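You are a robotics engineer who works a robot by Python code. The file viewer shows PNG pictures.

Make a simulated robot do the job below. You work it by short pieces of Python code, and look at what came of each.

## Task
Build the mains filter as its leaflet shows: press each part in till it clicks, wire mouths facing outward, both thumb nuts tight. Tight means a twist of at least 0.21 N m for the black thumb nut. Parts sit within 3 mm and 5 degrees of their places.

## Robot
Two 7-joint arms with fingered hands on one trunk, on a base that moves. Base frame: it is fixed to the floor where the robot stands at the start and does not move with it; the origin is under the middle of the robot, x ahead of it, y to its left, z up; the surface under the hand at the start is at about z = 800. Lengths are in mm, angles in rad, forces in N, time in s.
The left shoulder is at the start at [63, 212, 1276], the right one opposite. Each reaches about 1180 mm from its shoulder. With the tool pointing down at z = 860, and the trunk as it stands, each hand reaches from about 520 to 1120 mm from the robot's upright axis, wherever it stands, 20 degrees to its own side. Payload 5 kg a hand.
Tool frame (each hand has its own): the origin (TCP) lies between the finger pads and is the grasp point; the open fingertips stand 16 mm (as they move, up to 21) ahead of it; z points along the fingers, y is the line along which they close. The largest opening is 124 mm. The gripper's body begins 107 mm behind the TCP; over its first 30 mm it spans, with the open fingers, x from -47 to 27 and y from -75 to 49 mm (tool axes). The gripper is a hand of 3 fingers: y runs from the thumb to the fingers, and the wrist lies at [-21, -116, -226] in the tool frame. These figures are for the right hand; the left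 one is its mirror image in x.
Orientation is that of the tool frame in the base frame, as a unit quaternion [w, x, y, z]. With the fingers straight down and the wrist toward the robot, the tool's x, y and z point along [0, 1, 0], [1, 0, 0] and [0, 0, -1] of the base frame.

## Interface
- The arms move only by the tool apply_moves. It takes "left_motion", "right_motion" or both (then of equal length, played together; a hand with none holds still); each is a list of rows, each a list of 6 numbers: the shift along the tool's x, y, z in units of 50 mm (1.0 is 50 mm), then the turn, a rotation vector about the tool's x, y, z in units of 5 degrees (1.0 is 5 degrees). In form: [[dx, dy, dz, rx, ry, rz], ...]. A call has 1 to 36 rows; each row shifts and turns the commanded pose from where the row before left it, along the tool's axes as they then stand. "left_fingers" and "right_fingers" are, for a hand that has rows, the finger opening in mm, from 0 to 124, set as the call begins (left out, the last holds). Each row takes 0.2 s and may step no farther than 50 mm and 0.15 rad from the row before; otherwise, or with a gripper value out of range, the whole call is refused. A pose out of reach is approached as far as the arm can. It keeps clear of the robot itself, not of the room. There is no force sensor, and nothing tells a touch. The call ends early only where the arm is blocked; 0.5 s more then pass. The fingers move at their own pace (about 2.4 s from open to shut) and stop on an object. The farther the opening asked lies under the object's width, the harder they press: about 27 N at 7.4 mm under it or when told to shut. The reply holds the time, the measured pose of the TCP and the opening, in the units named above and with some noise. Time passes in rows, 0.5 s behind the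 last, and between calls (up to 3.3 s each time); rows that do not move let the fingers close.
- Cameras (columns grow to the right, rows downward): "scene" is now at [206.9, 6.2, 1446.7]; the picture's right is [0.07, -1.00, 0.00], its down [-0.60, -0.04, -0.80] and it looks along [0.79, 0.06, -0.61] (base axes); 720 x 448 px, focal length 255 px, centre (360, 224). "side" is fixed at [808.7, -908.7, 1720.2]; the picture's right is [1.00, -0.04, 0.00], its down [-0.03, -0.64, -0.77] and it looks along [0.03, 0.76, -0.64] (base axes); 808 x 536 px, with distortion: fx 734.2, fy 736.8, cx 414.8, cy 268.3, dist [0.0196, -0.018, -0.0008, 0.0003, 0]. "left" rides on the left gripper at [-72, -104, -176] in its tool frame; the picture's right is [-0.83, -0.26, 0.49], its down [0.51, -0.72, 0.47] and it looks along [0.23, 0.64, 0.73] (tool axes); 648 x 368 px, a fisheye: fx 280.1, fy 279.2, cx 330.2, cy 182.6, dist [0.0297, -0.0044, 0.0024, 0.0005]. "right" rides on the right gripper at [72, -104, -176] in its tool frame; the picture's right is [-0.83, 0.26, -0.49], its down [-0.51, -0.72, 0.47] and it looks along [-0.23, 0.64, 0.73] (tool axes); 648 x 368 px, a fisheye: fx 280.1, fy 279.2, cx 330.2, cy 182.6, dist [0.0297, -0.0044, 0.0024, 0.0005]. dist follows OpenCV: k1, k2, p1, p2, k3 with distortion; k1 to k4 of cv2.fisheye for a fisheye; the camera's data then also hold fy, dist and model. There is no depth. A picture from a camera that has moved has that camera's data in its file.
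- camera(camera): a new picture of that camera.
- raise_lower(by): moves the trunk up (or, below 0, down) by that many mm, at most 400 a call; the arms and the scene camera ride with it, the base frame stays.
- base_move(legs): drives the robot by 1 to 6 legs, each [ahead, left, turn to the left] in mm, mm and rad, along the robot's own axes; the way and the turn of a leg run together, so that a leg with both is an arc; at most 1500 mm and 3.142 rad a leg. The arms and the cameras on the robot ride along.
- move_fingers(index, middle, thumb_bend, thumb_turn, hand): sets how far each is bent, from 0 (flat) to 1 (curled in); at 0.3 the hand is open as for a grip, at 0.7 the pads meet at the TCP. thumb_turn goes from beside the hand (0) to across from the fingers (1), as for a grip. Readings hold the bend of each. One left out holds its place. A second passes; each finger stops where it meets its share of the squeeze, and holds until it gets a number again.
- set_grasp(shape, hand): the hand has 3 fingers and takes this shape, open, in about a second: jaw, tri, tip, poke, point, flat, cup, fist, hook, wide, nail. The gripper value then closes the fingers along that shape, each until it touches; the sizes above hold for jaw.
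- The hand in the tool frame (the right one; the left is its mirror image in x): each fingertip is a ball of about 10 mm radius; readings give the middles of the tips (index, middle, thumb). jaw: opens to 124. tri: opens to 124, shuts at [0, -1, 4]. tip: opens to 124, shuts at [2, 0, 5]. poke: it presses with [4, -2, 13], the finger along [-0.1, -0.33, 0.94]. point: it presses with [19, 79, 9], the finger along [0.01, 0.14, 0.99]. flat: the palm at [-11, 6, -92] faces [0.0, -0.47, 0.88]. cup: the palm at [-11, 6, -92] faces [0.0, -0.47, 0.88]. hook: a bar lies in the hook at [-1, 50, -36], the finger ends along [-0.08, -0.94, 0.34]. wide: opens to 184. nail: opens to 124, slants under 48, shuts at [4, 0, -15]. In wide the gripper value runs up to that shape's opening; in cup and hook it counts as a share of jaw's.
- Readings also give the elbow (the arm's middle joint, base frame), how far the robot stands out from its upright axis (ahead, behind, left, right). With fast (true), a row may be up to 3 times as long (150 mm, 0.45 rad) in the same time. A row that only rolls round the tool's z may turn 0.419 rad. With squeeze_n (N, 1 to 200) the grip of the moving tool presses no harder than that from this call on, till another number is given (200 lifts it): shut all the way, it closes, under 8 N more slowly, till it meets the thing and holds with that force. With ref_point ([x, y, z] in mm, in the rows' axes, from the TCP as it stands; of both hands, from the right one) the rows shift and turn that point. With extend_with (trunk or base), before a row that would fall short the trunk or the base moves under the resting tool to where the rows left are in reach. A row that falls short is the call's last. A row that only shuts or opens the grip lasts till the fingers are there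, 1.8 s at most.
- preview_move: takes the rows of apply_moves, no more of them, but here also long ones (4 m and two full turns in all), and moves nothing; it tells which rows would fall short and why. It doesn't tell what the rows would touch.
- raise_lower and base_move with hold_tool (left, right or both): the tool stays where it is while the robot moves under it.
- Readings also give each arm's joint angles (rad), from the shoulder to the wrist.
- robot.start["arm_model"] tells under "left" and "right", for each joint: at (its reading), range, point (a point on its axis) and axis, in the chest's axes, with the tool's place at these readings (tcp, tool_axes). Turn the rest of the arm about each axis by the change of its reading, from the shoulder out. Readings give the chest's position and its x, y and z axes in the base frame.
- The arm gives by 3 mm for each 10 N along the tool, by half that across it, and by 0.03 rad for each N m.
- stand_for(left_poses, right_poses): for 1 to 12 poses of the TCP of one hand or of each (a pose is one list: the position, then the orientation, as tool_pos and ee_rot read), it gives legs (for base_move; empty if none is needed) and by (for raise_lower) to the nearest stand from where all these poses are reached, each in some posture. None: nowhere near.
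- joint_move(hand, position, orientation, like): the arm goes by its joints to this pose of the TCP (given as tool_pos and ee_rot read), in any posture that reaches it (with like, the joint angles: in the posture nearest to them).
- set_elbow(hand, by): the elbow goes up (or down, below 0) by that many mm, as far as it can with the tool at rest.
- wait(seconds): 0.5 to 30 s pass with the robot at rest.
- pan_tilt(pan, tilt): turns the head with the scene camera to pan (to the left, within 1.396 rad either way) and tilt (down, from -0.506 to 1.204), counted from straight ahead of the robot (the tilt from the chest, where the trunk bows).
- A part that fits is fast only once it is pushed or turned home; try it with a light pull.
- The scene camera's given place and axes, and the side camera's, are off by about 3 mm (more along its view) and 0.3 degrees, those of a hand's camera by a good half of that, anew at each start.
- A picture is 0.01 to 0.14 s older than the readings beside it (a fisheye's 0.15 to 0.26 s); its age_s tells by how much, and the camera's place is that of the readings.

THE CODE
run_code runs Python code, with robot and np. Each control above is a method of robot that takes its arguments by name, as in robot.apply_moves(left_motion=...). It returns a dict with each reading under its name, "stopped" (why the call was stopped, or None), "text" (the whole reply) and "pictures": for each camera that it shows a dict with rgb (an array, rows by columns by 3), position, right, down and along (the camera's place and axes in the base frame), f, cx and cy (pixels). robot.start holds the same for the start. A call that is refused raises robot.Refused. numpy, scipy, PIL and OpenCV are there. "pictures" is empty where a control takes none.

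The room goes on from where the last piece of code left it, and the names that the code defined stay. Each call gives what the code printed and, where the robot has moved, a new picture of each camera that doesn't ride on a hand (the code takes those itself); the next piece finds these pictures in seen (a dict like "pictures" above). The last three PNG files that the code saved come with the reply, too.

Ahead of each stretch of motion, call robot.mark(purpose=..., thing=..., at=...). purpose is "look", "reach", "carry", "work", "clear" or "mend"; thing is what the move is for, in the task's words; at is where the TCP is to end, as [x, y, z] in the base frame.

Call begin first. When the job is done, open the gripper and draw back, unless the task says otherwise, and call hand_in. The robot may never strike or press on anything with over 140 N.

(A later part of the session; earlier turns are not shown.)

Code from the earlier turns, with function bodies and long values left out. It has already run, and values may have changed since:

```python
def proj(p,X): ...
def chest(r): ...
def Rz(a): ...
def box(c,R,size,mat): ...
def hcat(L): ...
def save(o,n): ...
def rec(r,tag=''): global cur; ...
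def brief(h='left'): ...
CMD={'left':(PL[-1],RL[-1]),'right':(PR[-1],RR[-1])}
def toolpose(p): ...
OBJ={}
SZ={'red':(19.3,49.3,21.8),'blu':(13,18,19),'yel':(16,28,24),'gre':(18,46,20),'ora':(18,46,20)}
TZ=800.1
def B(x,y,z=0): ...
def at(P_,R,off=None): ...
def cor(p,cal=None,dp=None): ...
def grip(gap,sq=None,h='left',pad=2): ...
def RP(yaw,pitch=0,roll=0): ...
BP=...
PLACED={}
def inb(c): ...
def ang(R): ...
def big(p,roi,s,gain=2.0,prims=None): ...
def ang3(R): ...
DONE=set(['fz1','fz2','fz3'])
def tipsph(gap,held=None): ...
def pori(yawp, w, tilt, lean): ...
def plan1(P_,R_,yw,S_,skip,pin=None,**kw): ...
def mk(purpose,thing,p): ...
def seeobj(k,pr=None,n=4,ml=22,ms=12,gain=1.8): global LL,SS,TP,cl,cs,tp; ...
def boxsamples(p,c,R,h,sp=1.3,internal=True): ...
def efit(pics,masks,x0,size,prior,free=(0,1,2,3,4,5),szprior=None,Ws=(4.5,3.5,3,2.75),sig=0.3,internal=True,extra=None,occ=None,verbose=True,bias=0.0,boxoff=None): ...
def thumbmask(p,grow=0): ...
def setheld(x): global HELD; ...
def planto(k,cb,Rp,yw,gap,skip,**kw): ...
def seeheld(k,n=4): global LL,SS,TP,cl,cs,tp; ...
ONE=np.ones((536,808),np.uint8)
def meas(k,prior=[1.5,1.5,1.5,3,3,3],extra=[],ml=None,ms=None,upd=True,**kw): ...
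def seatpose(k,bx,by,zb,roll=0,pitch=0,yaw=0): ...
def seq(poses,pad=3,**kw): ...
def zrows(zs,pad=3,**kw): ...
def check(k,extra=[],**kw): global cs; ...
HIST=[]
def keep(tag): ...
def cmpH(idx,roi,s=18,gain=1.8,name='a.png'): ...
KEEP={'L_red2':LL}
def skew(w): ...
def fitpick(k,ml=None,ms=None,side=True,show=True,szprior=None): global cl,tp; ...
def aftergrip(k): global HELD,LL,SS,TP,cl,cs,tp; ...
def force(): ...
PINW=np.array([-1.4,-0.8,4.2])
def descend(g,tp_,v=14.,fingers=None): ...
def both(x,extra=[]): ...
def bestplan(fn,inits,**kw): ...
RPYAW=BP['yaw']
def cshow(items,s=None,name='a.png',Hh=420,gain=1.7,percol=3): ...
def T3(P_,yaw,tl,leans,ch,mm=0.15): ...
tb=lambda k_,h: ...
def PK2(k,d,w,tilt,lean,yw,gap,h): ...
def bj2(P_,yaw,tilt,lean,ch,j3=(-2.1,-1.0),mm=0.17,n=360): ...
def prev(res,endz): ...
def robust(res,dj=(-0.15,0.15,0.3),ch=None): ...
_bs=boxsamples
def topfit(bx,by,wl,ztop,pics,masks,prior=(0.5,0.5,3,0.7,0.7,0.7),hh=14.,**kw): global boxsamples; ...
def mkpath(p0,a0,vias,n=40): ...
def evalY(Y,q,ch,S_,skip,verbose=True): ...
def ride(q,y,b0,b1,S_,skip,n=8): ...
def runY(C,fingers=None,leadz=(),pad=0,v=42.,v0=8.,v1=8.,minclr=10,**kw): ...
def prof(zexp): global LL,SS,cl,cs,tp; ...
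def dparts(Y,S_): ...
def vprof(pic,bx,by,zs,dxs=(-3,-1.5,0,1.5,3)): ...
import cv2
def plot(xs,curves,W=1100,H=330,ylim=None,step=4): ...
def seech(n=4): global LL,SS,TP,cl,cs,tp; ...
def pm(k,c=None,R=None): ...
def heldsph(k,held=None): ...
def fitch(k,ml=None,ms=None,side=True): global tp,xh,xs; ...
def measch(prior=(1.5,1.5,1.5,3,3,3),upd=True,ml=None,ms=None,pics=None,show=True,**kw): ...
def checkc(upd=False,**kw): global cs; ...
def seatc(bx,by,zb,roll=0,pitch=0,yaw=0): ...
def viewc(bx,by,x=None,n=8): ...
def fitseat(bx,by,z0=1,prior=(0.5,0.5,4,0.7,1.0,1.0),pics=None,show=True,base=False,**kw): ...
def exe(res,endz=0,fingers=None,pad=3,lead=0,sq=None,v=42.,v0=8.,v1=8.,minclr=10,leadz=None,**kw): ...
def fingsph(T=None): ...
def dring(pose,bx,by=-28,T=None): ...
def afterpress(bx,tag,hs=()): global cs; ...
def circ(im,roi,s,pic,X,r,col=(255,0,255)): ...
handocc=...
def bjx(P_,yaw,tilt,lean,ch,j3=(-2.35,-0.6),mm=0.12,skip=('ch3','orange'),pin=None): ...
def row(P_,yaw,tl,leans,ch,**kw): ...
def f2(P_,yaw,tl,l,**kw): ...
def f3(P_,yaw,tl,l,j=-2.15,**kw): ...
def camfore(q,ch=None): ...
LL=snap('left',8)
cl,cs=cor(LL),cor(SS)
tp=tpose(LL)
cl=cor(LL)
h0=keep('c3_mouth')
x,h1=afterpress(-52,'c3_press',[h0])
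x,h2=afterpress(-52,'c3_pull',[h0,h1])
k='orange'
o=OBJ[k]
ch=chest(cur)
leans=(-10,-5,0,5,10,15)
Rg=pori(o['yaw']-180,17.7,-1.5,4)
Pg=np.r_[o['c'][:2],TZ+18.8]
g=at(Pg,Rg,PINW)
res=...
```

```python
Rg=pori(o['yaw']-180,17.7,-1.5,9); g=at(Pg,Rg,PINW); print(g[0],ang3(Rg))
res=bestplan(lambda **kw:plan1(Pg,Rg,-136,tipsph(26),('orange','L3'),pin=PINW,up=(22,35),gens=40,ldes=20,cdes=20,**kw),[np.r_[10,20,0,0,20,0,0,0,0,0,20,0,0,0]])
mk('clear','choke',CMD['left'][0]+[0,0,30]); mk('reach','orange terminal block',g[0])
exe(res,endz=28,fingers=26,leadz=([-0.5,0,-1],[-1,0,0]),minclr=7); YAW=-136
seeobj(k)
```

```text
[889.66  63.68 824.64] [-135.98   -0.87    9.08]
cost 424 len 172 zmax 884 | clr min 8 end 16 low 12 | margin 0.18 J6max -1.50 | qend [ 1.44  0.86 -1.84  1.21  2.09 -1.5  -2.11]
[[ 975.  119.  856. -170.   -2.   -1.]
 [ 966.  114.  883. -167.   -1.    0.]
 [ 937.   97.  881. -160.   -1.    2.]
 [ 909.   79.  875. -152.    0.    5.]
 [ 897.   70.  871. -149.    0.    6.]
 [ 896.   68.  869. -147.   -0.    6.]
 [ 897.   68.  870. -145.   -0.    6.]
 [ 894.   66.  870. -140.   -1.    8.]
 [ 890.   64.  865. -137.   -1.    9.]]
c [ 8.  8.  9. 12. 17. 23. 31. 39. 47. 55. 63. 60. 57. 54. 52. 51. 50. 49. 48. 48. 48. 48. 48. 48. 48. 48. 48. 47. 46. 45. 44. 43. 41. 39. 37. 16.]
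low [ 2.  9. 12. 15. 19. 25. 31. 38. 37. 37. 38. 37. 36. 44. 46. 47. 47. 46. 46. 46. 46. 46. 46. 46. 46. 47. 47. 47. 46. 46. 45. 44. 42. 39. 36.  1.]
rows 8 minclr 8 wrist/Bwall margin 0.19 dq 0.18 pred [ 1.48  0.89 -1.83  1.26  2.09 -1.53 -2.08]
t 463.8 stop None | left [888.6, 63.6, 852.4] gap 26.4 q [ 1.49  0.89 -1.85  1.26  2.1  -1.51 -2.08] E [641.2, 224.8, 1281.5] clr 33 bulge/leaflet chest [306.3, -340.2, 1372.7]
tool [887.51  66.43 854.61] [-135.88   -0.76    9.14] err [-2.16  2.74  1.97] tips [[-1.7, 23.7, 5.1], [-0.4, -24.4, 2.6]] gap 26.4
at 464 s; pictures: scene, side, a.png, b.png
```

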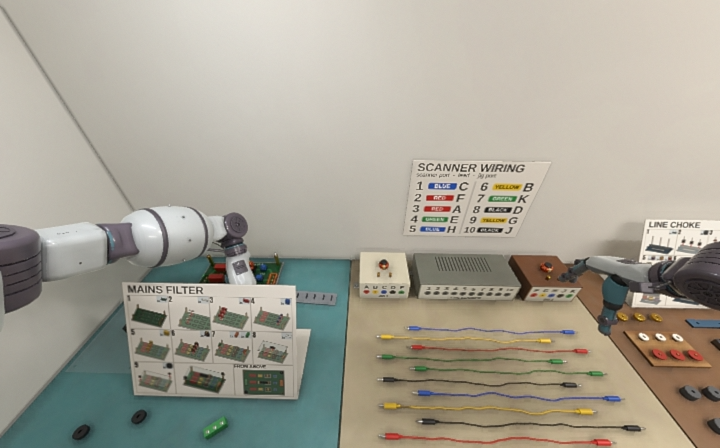

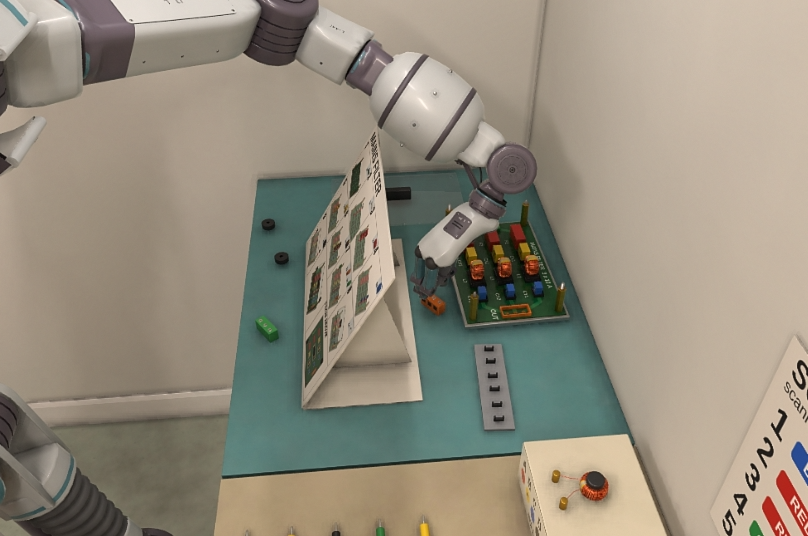

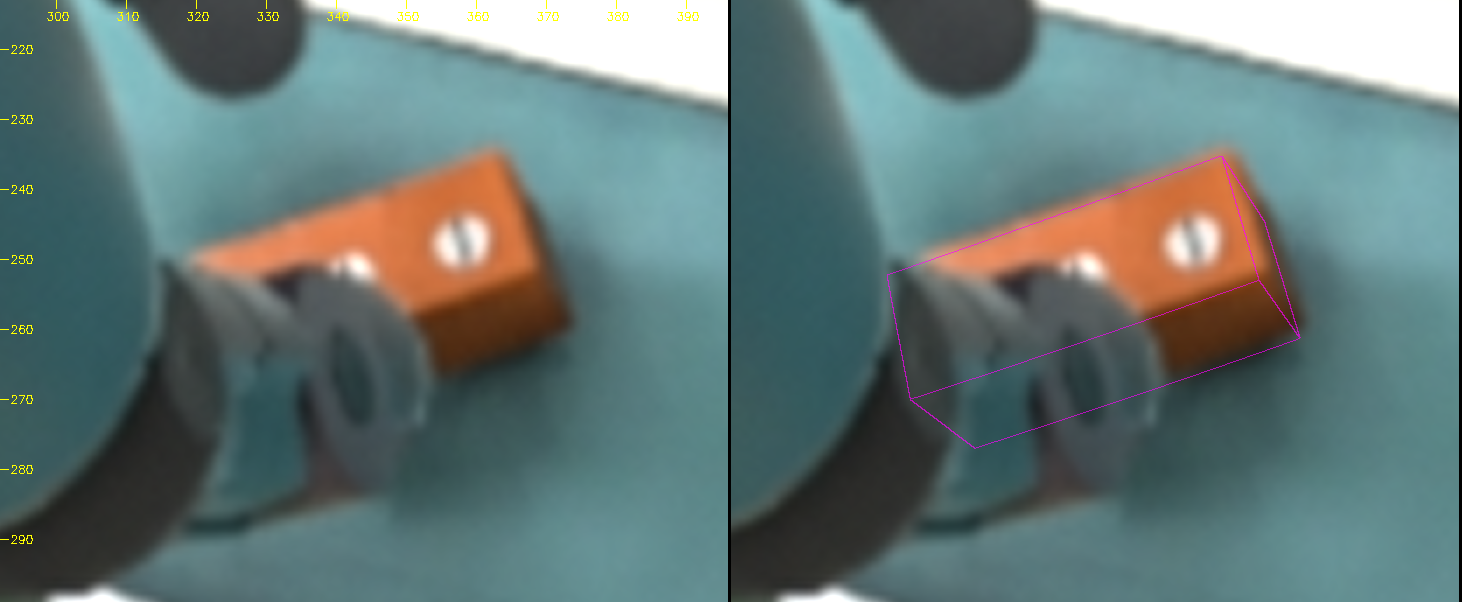

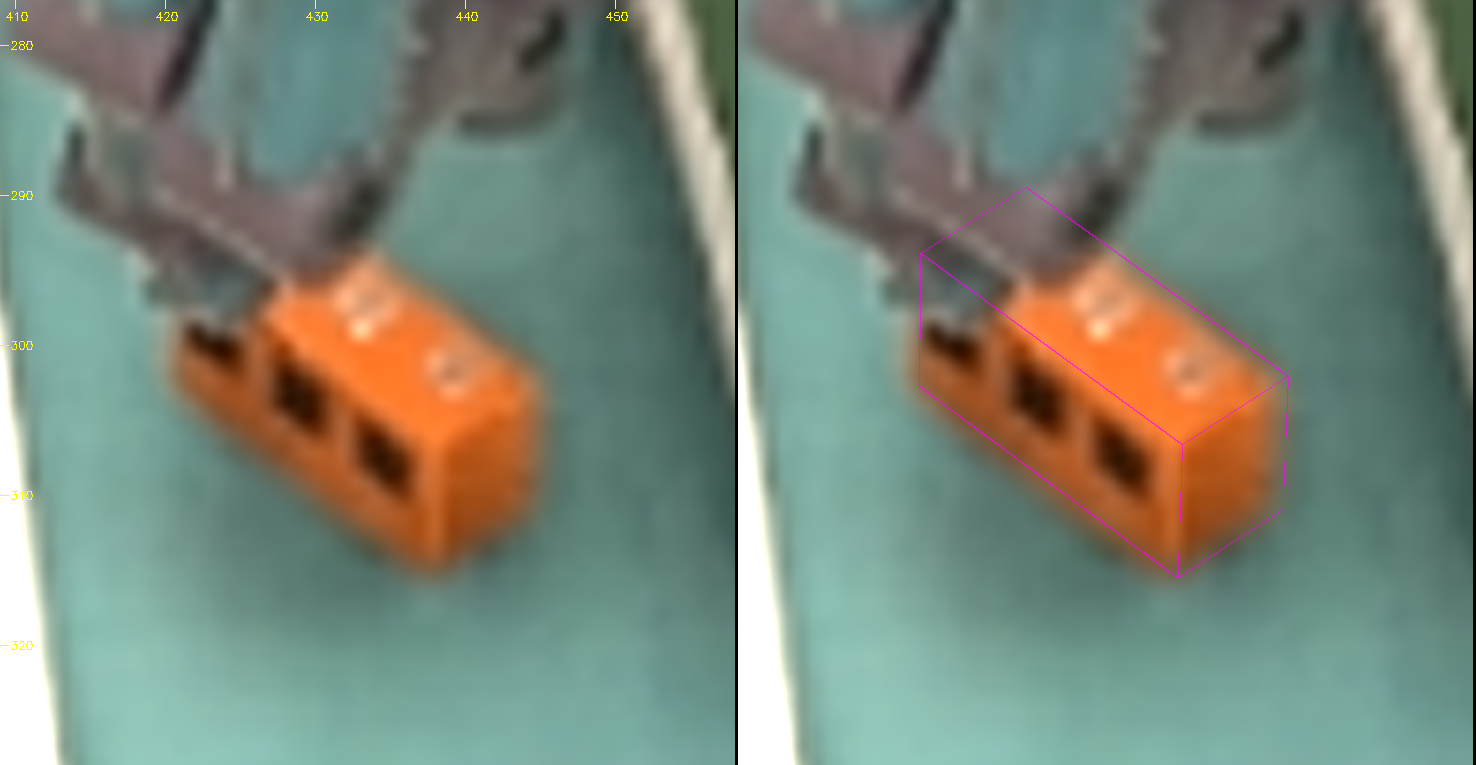

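```python
fitpick(k,show=False)
Rg=pori(o['yaw']-180,17.7,-1.5,9); Pg=np.r_[o['c'][:2],TZ+19.0]; g=at(Pg,Rg,PINW); print(g[0]-tp[0],ang3(Rg))
descend(g,tp); grip(0,sq=15,pad=1); brief()
aftergrip(k); x=meas(k,prior=[1.5,1.5,0.6,3,1.5,2.5],szprior=0.7); print(x[6:])
```

```text
side [887.38  64.52 812.9   39.61] [0.41 0.56 1.34] hand [887.12  66.1  812.2   40.2 ] [0.4  0.49 1.06 0.79] n 65 [17.7 45.8 22. ]
tool corr [ 0.27 -1.58  0.71] yaw 40.04548999949369
[  0.5   -2.32 -30.47] [-135.99   -0.87    9.08]
t 466.3 stop None | left [889.3, 62.5, 822.3] gap 13.0 q [ 1.46  0.86 -1.87  1.22  2.1  -1.49 -2.11] E [648.0, 214.1, 1267.4] clr 15 bulge/leaflet chest [306.8, -340.1, 1372.5]
tool [888.71  61.18 824.18] [-135.95   -0.73    9.1 ] vs goal [ 0.44 -1.35 -0.66] tips [[-3.4, 14.1, 5.5], [-0.1, -17.8, 3.7]] 13.0
efit [887.44  63.97 812.93  38.74   0.14  -0.4   17.31  45.33  21.86] 
   d [ 0.05 -0.55  0.03 -1.3   0.14 -0.4  -0.39 -0.47 -0.14] sd [0.28 0.38 0.49 0.71 0.73 1.37 0.31 0.61 0.63] n [83, 18] mad [0.1, 0.39]
held [-1.08 -1.16 11.56] board [-142.44  -78.93   -2.58] [33.54  0.14 -0.4 ]
[17.31 45.33 21.86]
at 466 s; pictures: scene, side, a.png
```

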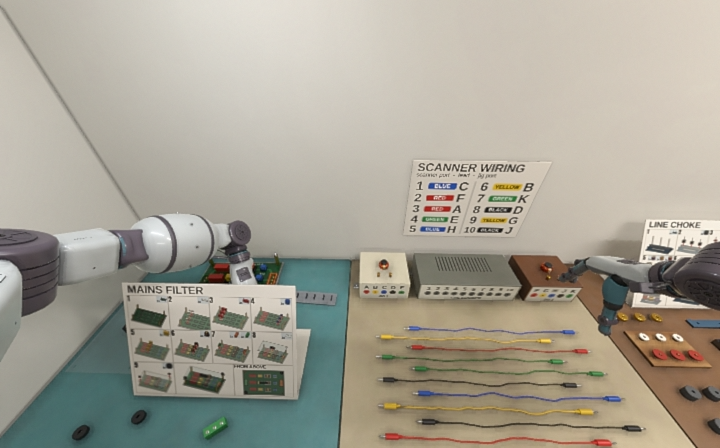

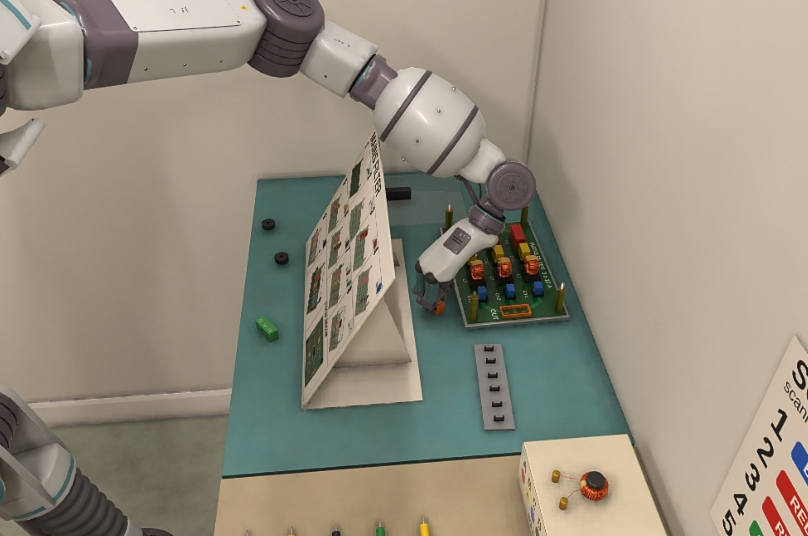

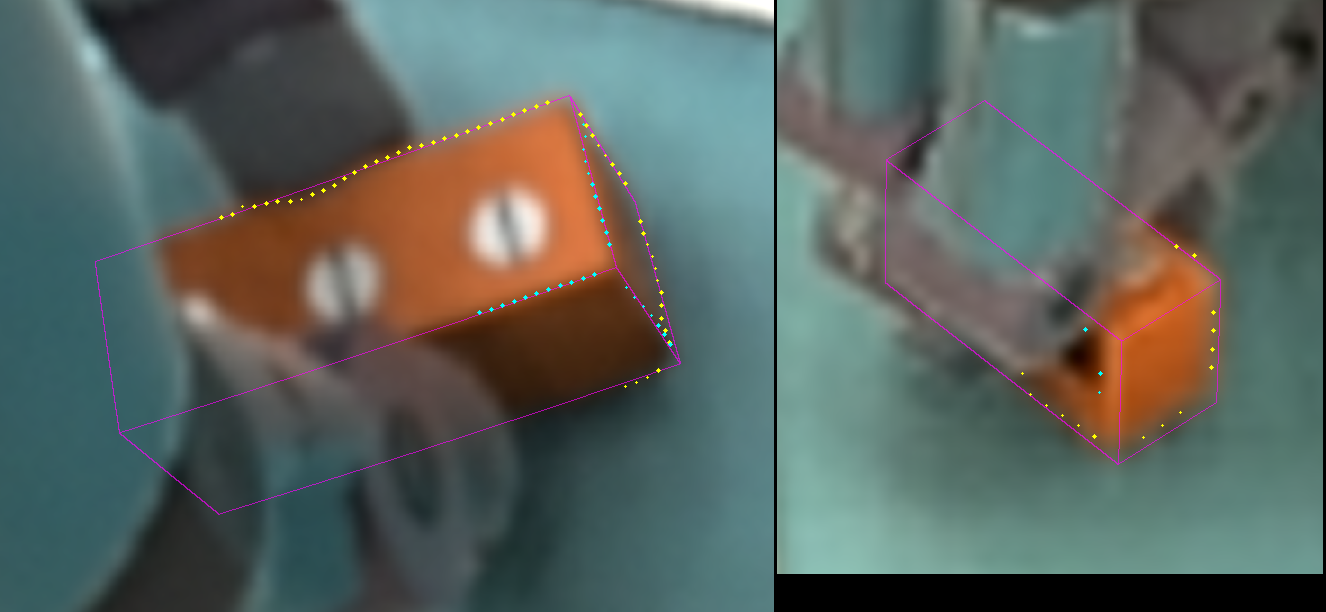

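```python
SZ['ora']=np.array([17.35,45.4,21.9]); SZ['gre']=SZ['ora'].copy()
Rp=Rz(RPYAW+90)
res=bestplan(lambda **kw:planto(k,B(0,-124,11),Rp,-81,15,('orange',),up=(25,35),gens=45,ldes=22,**kw),[np.r_[40,30,0,0,50,0,0,0,0,0,50,0,0,0],np.r_[30,30,0,25,30,0,0,0,0,25,30,0,0,0]])
robust(res)
```

```text
hand [1036.37   31.6   837.77] [-79.48  -1.13   9.  ]
cost 426 len 244 zmax 897 | clr min 17 end 34 low 19 | margin 0.47 J6max -1.14 | qend [ 1.42  0.77 -1.75  0.91  2.39 -1.14 -1.53]
hand [1036.37   31.6   837.77] [-79.48  -1.13   9.  ]
cost 426 len 243 zmax 895 | clr min 17 end 34 low 19 | margin 0.47 J6max -1.14 | qend [ 1.42  0.77 -1.75  0.91  2.39 -1.14 -1.53]
[[ 890.   61.  822. -136.   -1.    9.]
 [ 898.   63.  859. -133.   -1.    9.]
 [ 924.   68.  878. -123.   -1.    9.]
 [ 953.   73.  892. -112.   -2.    8.]
 [ 973.   73.  895. -105.   -2.    8.]
 [ 986.   68.  892. -101.   -1.    8.]
 [1001.   57.  887.  -95.   -1.    8.]
 [1020.   43.  884.  -87.   -1.    9.]
 [1034.   33.  878.  -80.   -1.    9.]]
c [17. 32. 34. 37. 41. 44. 48. 52. 56. 59. 63. 61. 58. 55. 53. 51. 49. 48. 47. 46. 45. 44. 43. 42. 41. 40. 39. 38. 37. 37. 36. 36. 36. 36. 36. 34.]
low [ -9.  16.  19.  24.  28.  33.  34.  30.  27.  25.  23.  22.  22.  22.  22.  22.  22.  22.  22.  22.  22.  23.  24.  25.  27.  27.  28.  30.  30.  31.  32.
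  31.  30.  27.  24. -11.]
-0.15 [27. 42. 45. 48. 52. 55. 59. 64. 66. 68. 64. 60. 57. 54. 52. 50. 48. 47. 46. 45. 44. 43. 42. 41. 40. 39. 38. 37. 37. 36. 36. 35. 35. 35. 34. 33.]
0.15 [ 6. 21. 24. 25. 29. 34. 36. 41. 46. 48. 52. 56. 57. 56. 54. 52. 50. 49. 48. 47. 46. 45. 44. 43. 42. 41. 40. 39. 39. 38. 38. 37. 37. 37. 37. 35.]
0.3 [-5.  9. 12. 15. 19. 22. 27. 30. 35. 39. 41. 45. 48. 49. 50. 52. 51. 50. 48. 47. 47. 46. 45. 44. 43. 42. 41. 40. 39. 39. 38. 38. 38. 38. 38. 29.]
at 466 s; pictures: none, as the robot has not moved
```

```python
mk('carry','orange terminal block',res['p1'])
exe(res,endz=13); YAW=-80
FR=[box(B(0,-124,2.9),Rz(RPYAW+90),(22.5,50.5,5.8),'f')]
x=check(k,extra=FR); both(x,FR)
```

```text
rows 11 minclr 25 bulge/leaflet margin 0.48 dq 0.10 pred [ 1.44  0.79 -1.75  0.94  2.39 -1.14 -1.51]
t 469.2 stop None | left [1034.5, 33.1, 851.1] gap 12.3 q [ 1.43  0.8  -1.74  0.96  2.37 -1.14 -1.5 ] E [667.4, 188.8, 1252.8] clr 37 wrist/Bwall chest [308.0, -340.6, 1372.0]
dp [ 2.28 -0.46 -0.02  0.01 -0.03 -0.01] n 5 rms 0.41 max 1.03
tool [1033.95   32.52  852.1 ] [-79.47  -0.84   8.93] err [-2.42  0.92  1.33] [ 0.02  0.29 -0.07] tips [[-3.4, 14.1, 5.5], [-0.1, -17.8, 3.7]] gap 12.3
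part in board [  -2.32 -122.81   25.33] ang [-89.98  -0.04  -0.3 ]
efit [1031.03   33.51  840.7    95.1     0.07    0.04   17.35   45.4    21.9 ] 
   d [ 0.07  0.53 -0.14 -0.13  0.11  0.34  0.    0.    0.  ] sd [0.2  0.23 0.34 0.77 0.92 1.18] n [72, 30] mad [0.2, 0.29]
board [  -2.2  -122.28   25.2 ] [89.89  0.07  0.04]
at 469 s; pictures: scene, side, a.png
```

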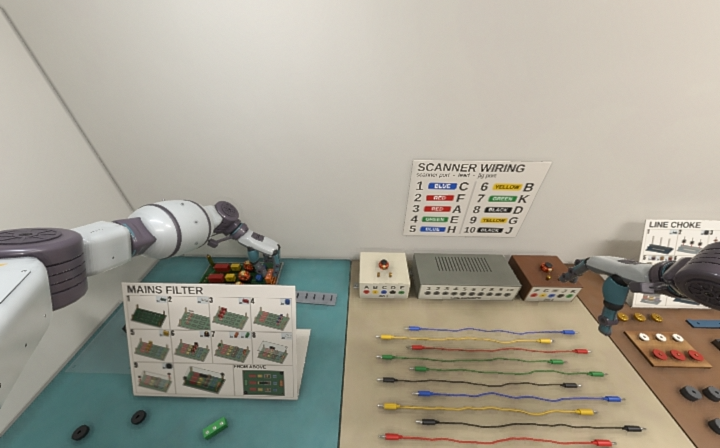

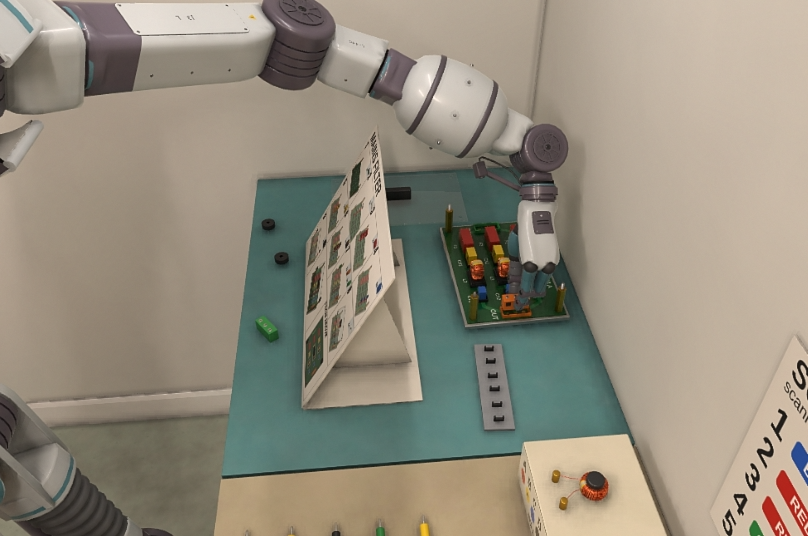

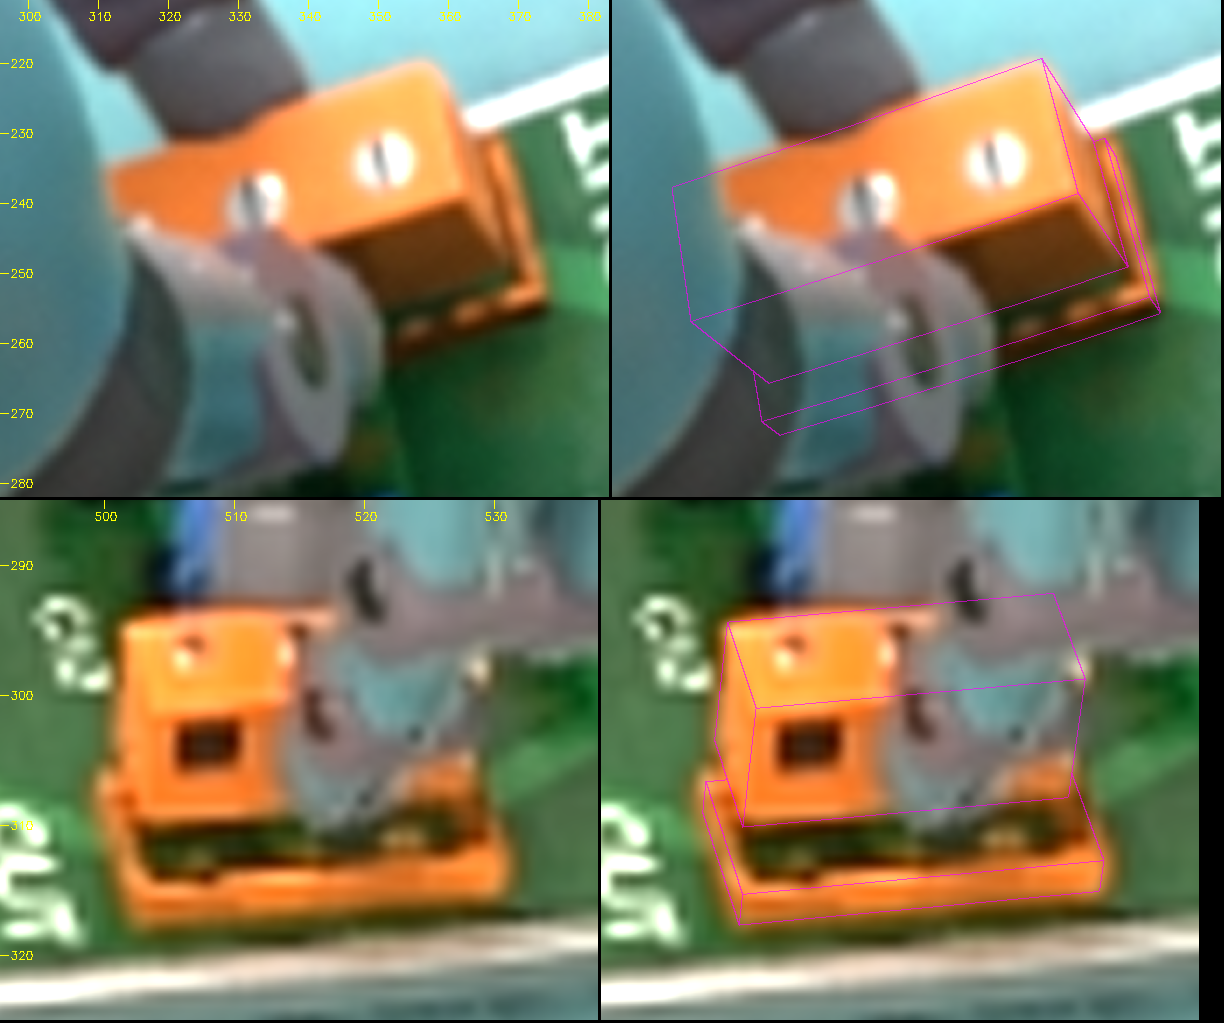

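```python
setheld(x); FREE=1.0
seq([seatpose(k,bx,by,z_,yaw=90) for bx,by,z_ in ((-0.8,-123.3,11.5),(0,-124,8.5),(0,-124,5.8),(0,-124,3.5))]); brief()
x=check(k,extra=FR,prior=[1,1,1,1.5,1.5,1.5]); print('force',force()); both(x,FR)
```

```text
held [-0.89 -1.67 11.66] board [  -2.2  -122.28   25.2 ] [89.89  0.07  0.04]
t 470.7 stop None | left [1037.1, 30.4, 840.9] gap 12.3 q [ 1.42  0.78 -1.73  0.92  2.37 -1.14 -1.52] E [670.9, 184.2, 1251.5] clr 34 wrist/Bwall chest [307.8, -340.4, 1372.0]
dp [ 0.11 -1.58  0.35  0.   -0.02 -0.04] n 5 rms 0.36 max 0.84
tool [1036.65   30.83  842.08] [-79.51  -0.95   8.9 ] err [-2.05  0.74  2.06] [-0.13  0.15 -0.02] tips [[-3.4, 14.1, 5.5], [-0.1, -17.8, 3.7]] gap 12.3
part in board [   0.35 -124.23   15.17] ang [89.85  0.03  0.15]
efit [1033.39   31.61  830.58   95.5    -0.47    0.48   17.35   45.4    21.9 ] 
   d [-0.35 -0.2  -0.09  0.45 -0.51  0.33  0.    0.    0.  ] sd [0.23 0.27 0.4  0.73 0.97 0.96] n [72, 27] mad [0.28, 0.44]
board [  -0.02 -124.39   15.08] [-89.7   -0.47   0.48]
force 3.527129417593263
at 471 s; pictures: scene, side, a.png
```

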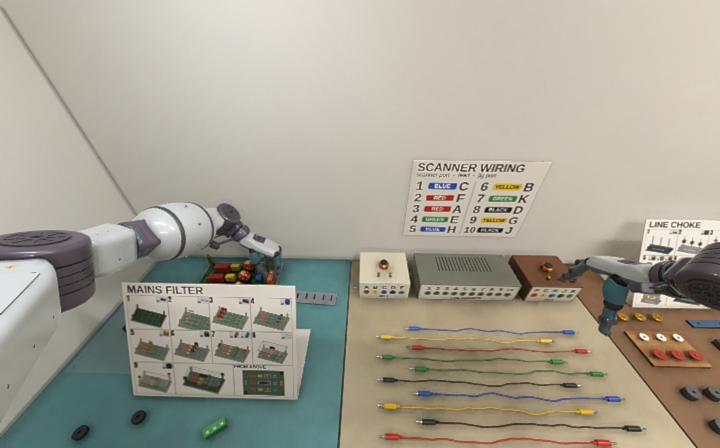

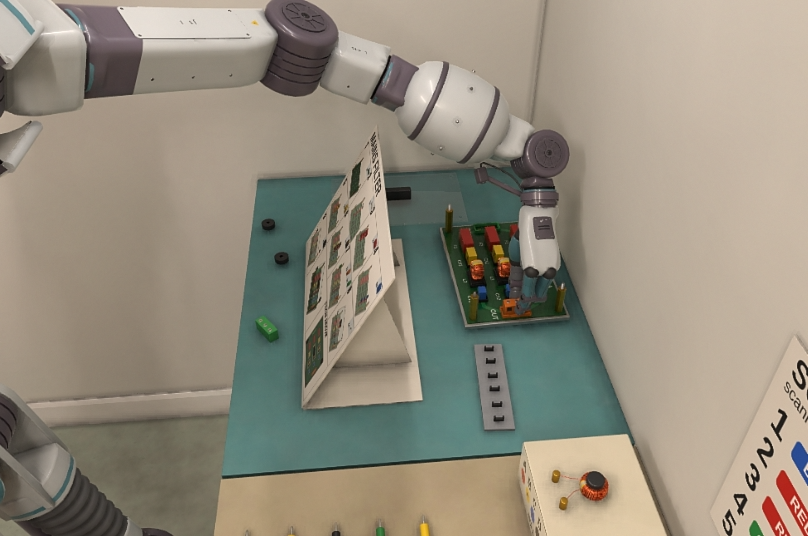

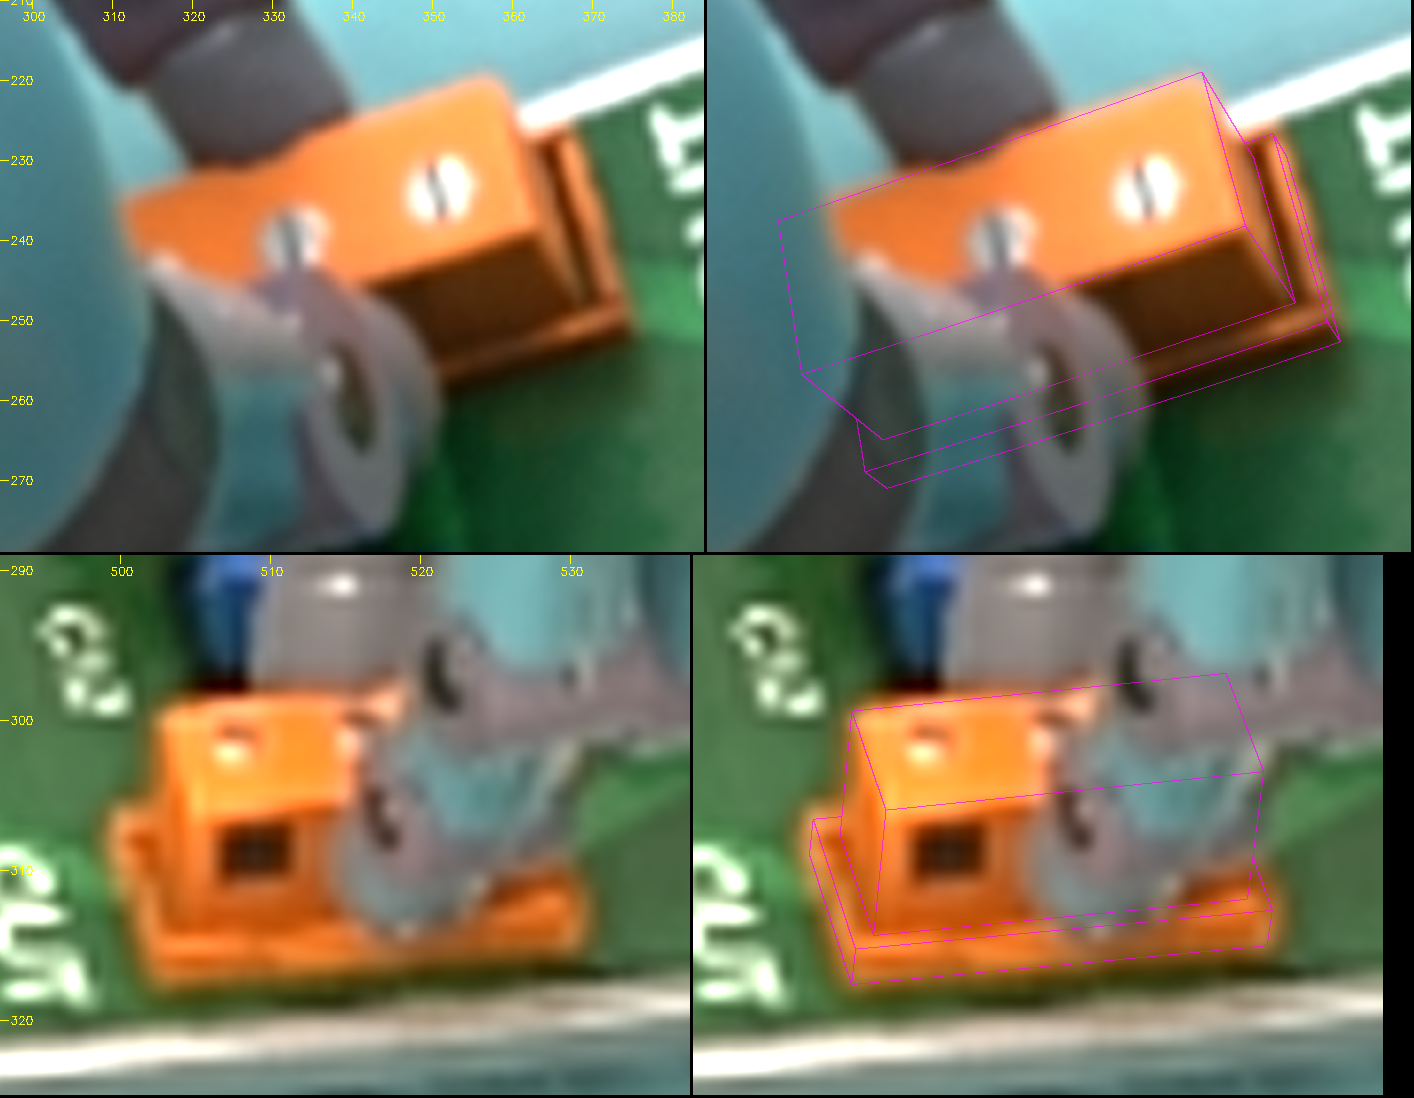

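```python
setheld(x); h0=keep('or_mouth')
mk('work','orange terminal block',seatpose(k,0,-124,0,yaw=90)[0])
seq([seatpose(k,bx,-124,z_,yaw=90) for bx,z_ in ((0,2),(0,-0.5),(-0.1,-3),(-0.2,-5.5),(-0.3,-7.5),(-0.3,-8.3))]); brief()
def topfit2(bx,by,k,yaw,prior=(0.5,0.5,3,0.7,0.7,0.7),hh=14.,pics=None,masks=None):
    global boxsamples
    s=SZ[k[:3]]; boxsamples=lambda p,c,R,h,sp=1.3,internal=True:[s_ for s_ in _bs(p,c,R,h,sp,internal) if s_[0][2]>-0.999]
    try: x,E,sd=efit(pics or [cl,cs],masks or [thumbmask(LL),ONE],np.r_[B(bx,by,s[2]+0.5-hh/2),BP['yaw']+yaw,0,0],[s[0],s[1],hh],prior,occ=handocc,verbose=False)
    finally: boxsamples=_bs
    t=inb(x[:3]+RP(*x[3:6])@[0,0,hh/2]); print('top',t,'(full depth %.1f)'%s[2],'ang',ang(RP(*x[3:6])),'sd',sd[:3],[len(e) for e in E]); return x,E
seeheld(k); print('force',force()); x,E=topfit2(0,-124,k,90,hh=11.); both(x,FR); h1=keep('or_press'); cmpH([h0,h1],(497,294,533,320),18,name='b.png')
```

```text
held [-1.25 -1.55 11.81] board [  -0.02 -124.39   15.08] [-89.7   -0.47   0.48]
t 472.6 stop None | left [1035.9, 31.4, 835.6] gap 13.1 q [ 1.42  0.76 -1.75  0.89  2.39 -1.15 -1.53] E [678.0, 177.3, 1241.4] clr 32 wrist/Bwall chest [305.4, -341.1, 1373.0]
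dp [ 0.76 -0.97 -0.97  0.01 -0.01  0.03] n 5 rms 0.34 max 0.68
tool [1036.52   30.66  836.17] [-79.8   -0.47   9.2 ] err [-1.97  0.31  8.61] [-0.14  0.11 -0.16] tips [[-3.4, 14.1, 5.5], [-1.9, -17.8, 2.9]] gap 13.1
part in board [  -0.23 -124.44    9.19] ang [-90.    -0.14   0.03]
force 25.362566222337744
top [  -0.05 -124.22   21.76] (full depth 21.9) ang [-89.98   0.13   0.09] sd [0.3  0.21 0.34] [43, 19]
at 473 s; pictures: scene, side, a.png, b.png
```

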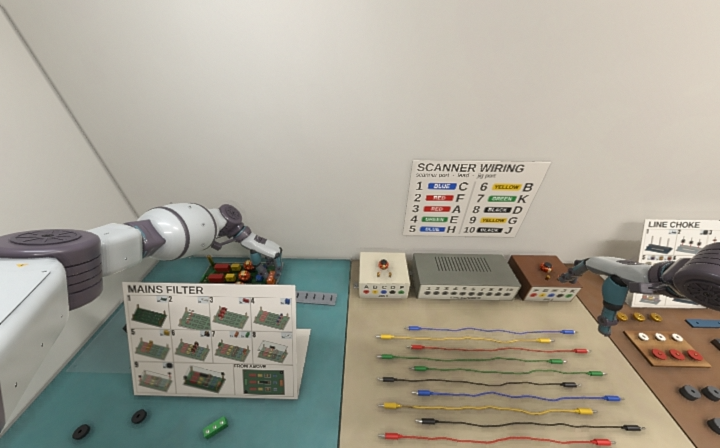

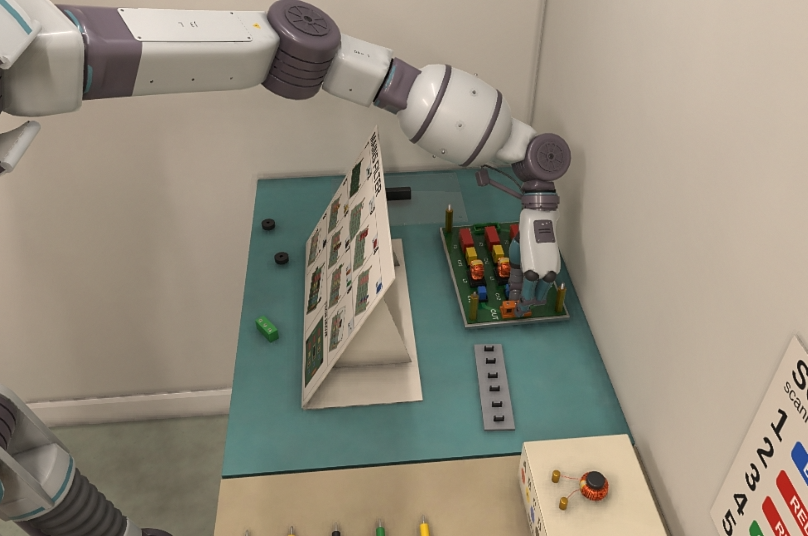

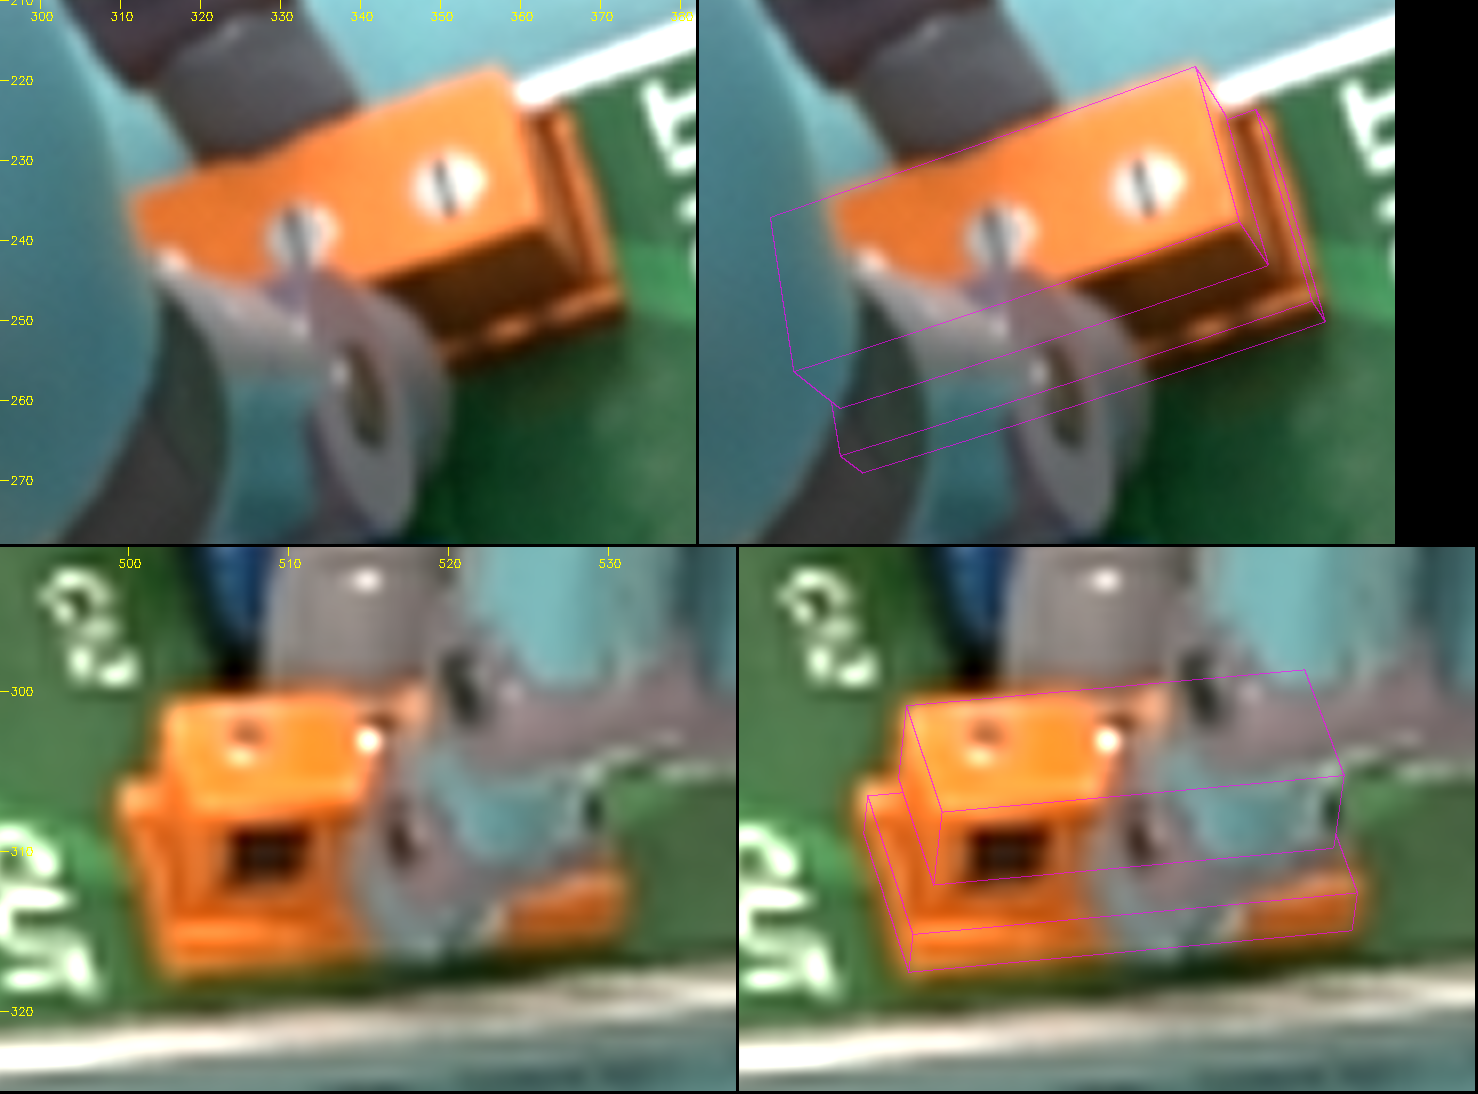

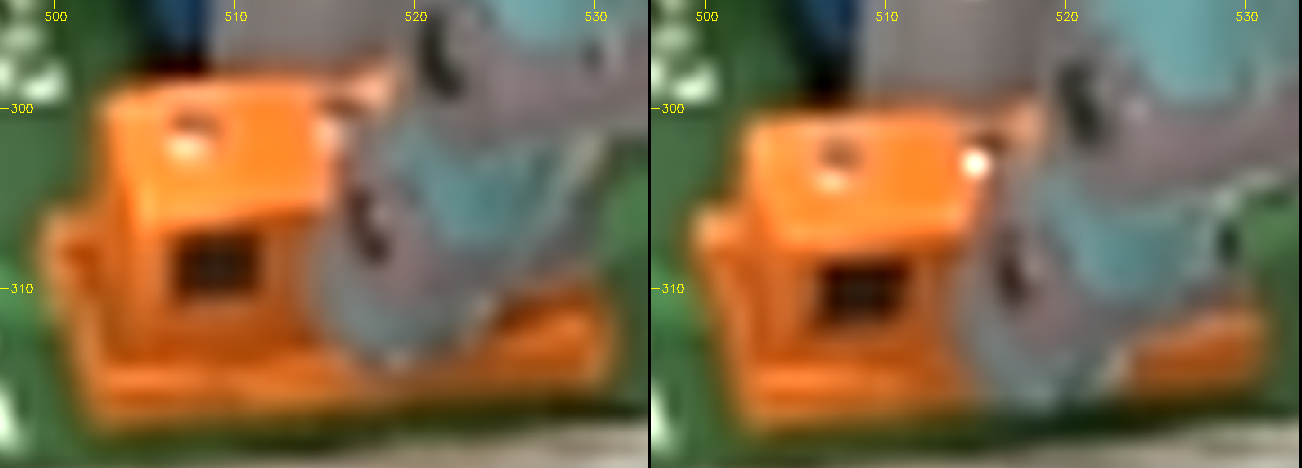

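```python
zrows([3.5,7.2,9.6,10.4]); brief()
seeheld(k); print('force',force()); x,E=topfit2(0,-124,k,90,hh=11.); h2=keep('or_pull'); cmpH([h1,h2],(497,294,533,320),18,name='b.png')
```

```text
t 474.1 stop None | left [1037.1, 31.3, 838.2] gap 12.1 q [ 1.42  0.77 -1.75  0.91  2.38 -1.15 -1.52] E [671.6, 179.4, 1247.5] clr 32 wrist/Bwall chest [307.7, -339.9, 1371.4]
dp [ 0.06 -0.92 -0.09  0.01 -0.    0.04] n 5 rms 0.34 max 0.64
tool [1036.5    30.93  837.79] [-79.91  -0.51   9.25] err [-1.99  0.58 -0.17] [-0.24  0.07 -0.11] tips [[-3.4, 14.1, 5.5], [0.2, -18.1, 3.2]] gap 12.1
part in board [  -0.23 -124.18   10.82] ang [89.89 -0.09  0.08]
force -3.898975478796653
top [   0.03 -124.14   21.64] (full depth 21.9) ang [-89.98   0.16   0.13] sd [0.28 0.22 0.36] [45, 18]
at 474 s; pictures: scene, side, b.png
```

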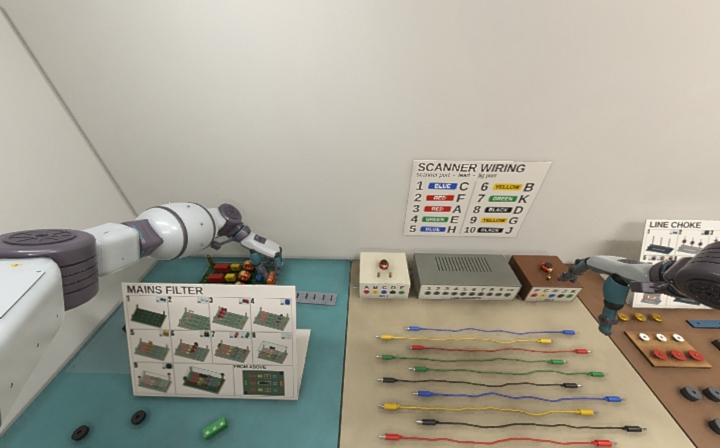

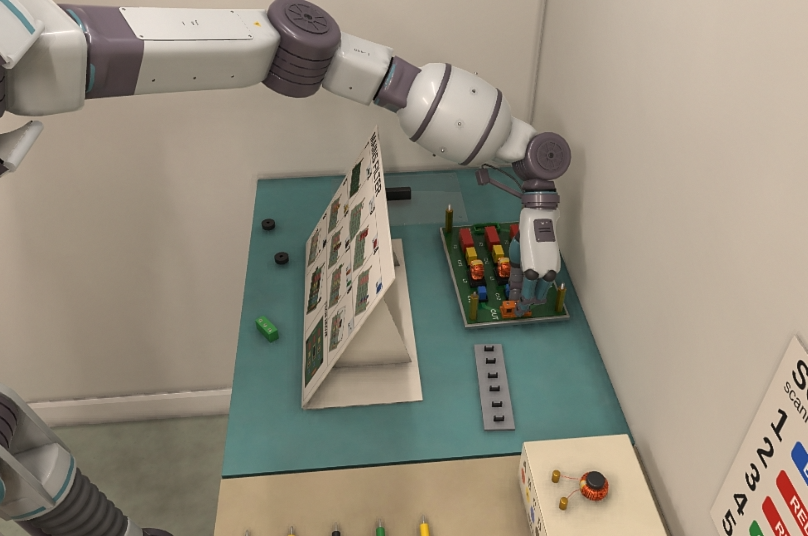

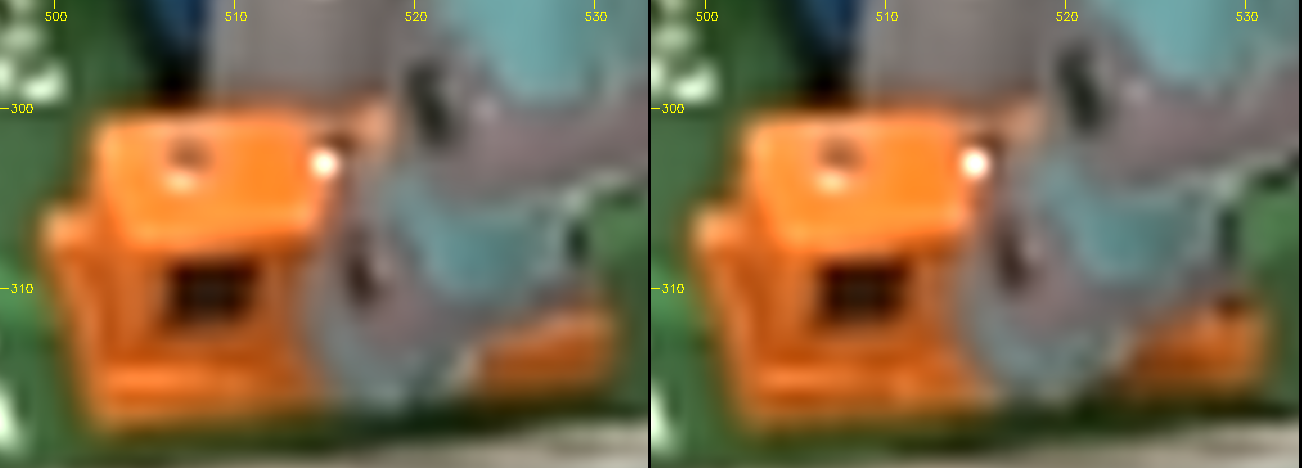

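```python
DONE.add('orange'); PLACED['OUT']=[box(B(0,-124,11),Rz(RPYAW+90),SZ['ora'],'ora')]
def ovl(pic,tp_,T,roi,s,sph=None,gain=1.6):
    im=np.ascontiguousarray(np.array(big(pic,roi,s,gain)))
    for c,r in (sph or fingsph(T)): circ(im,roi,s,pic,tp_[0]+tp_[1]@np.array(c,float),r)
    # grid in the tool's y-z plane
    for y_ in range(-80,81,20):
        for z_ in range(-100,21,20):
            u=proj(pic,(tp_[0]+tp_[1]@np.array([0,y_,z_],float))[None])[0]; cv2.circle(im,(int((u[0]-roi[0]+.5)*s),int((u[1]-roi[1]+.5)*s)),2,(255,255,0) if y_ and z_ else (255,0,0),-1)
    return im
L_=KEEP['L_ch3']; a=ovl(cor(KEEP['S_ch3']),toolpose(L_),np.array(L_['st']['left_fingertips']),(265,100,345,175),9)
h=HIST[44]; b=ovl(cor(h[1]),h[3],np.array(h[2]['st']['left_fingertips']),(470,200,550,280),9)
save(hcat([a,b]),'a.png')
```

```text
at 474 s; pictures: a.png
```

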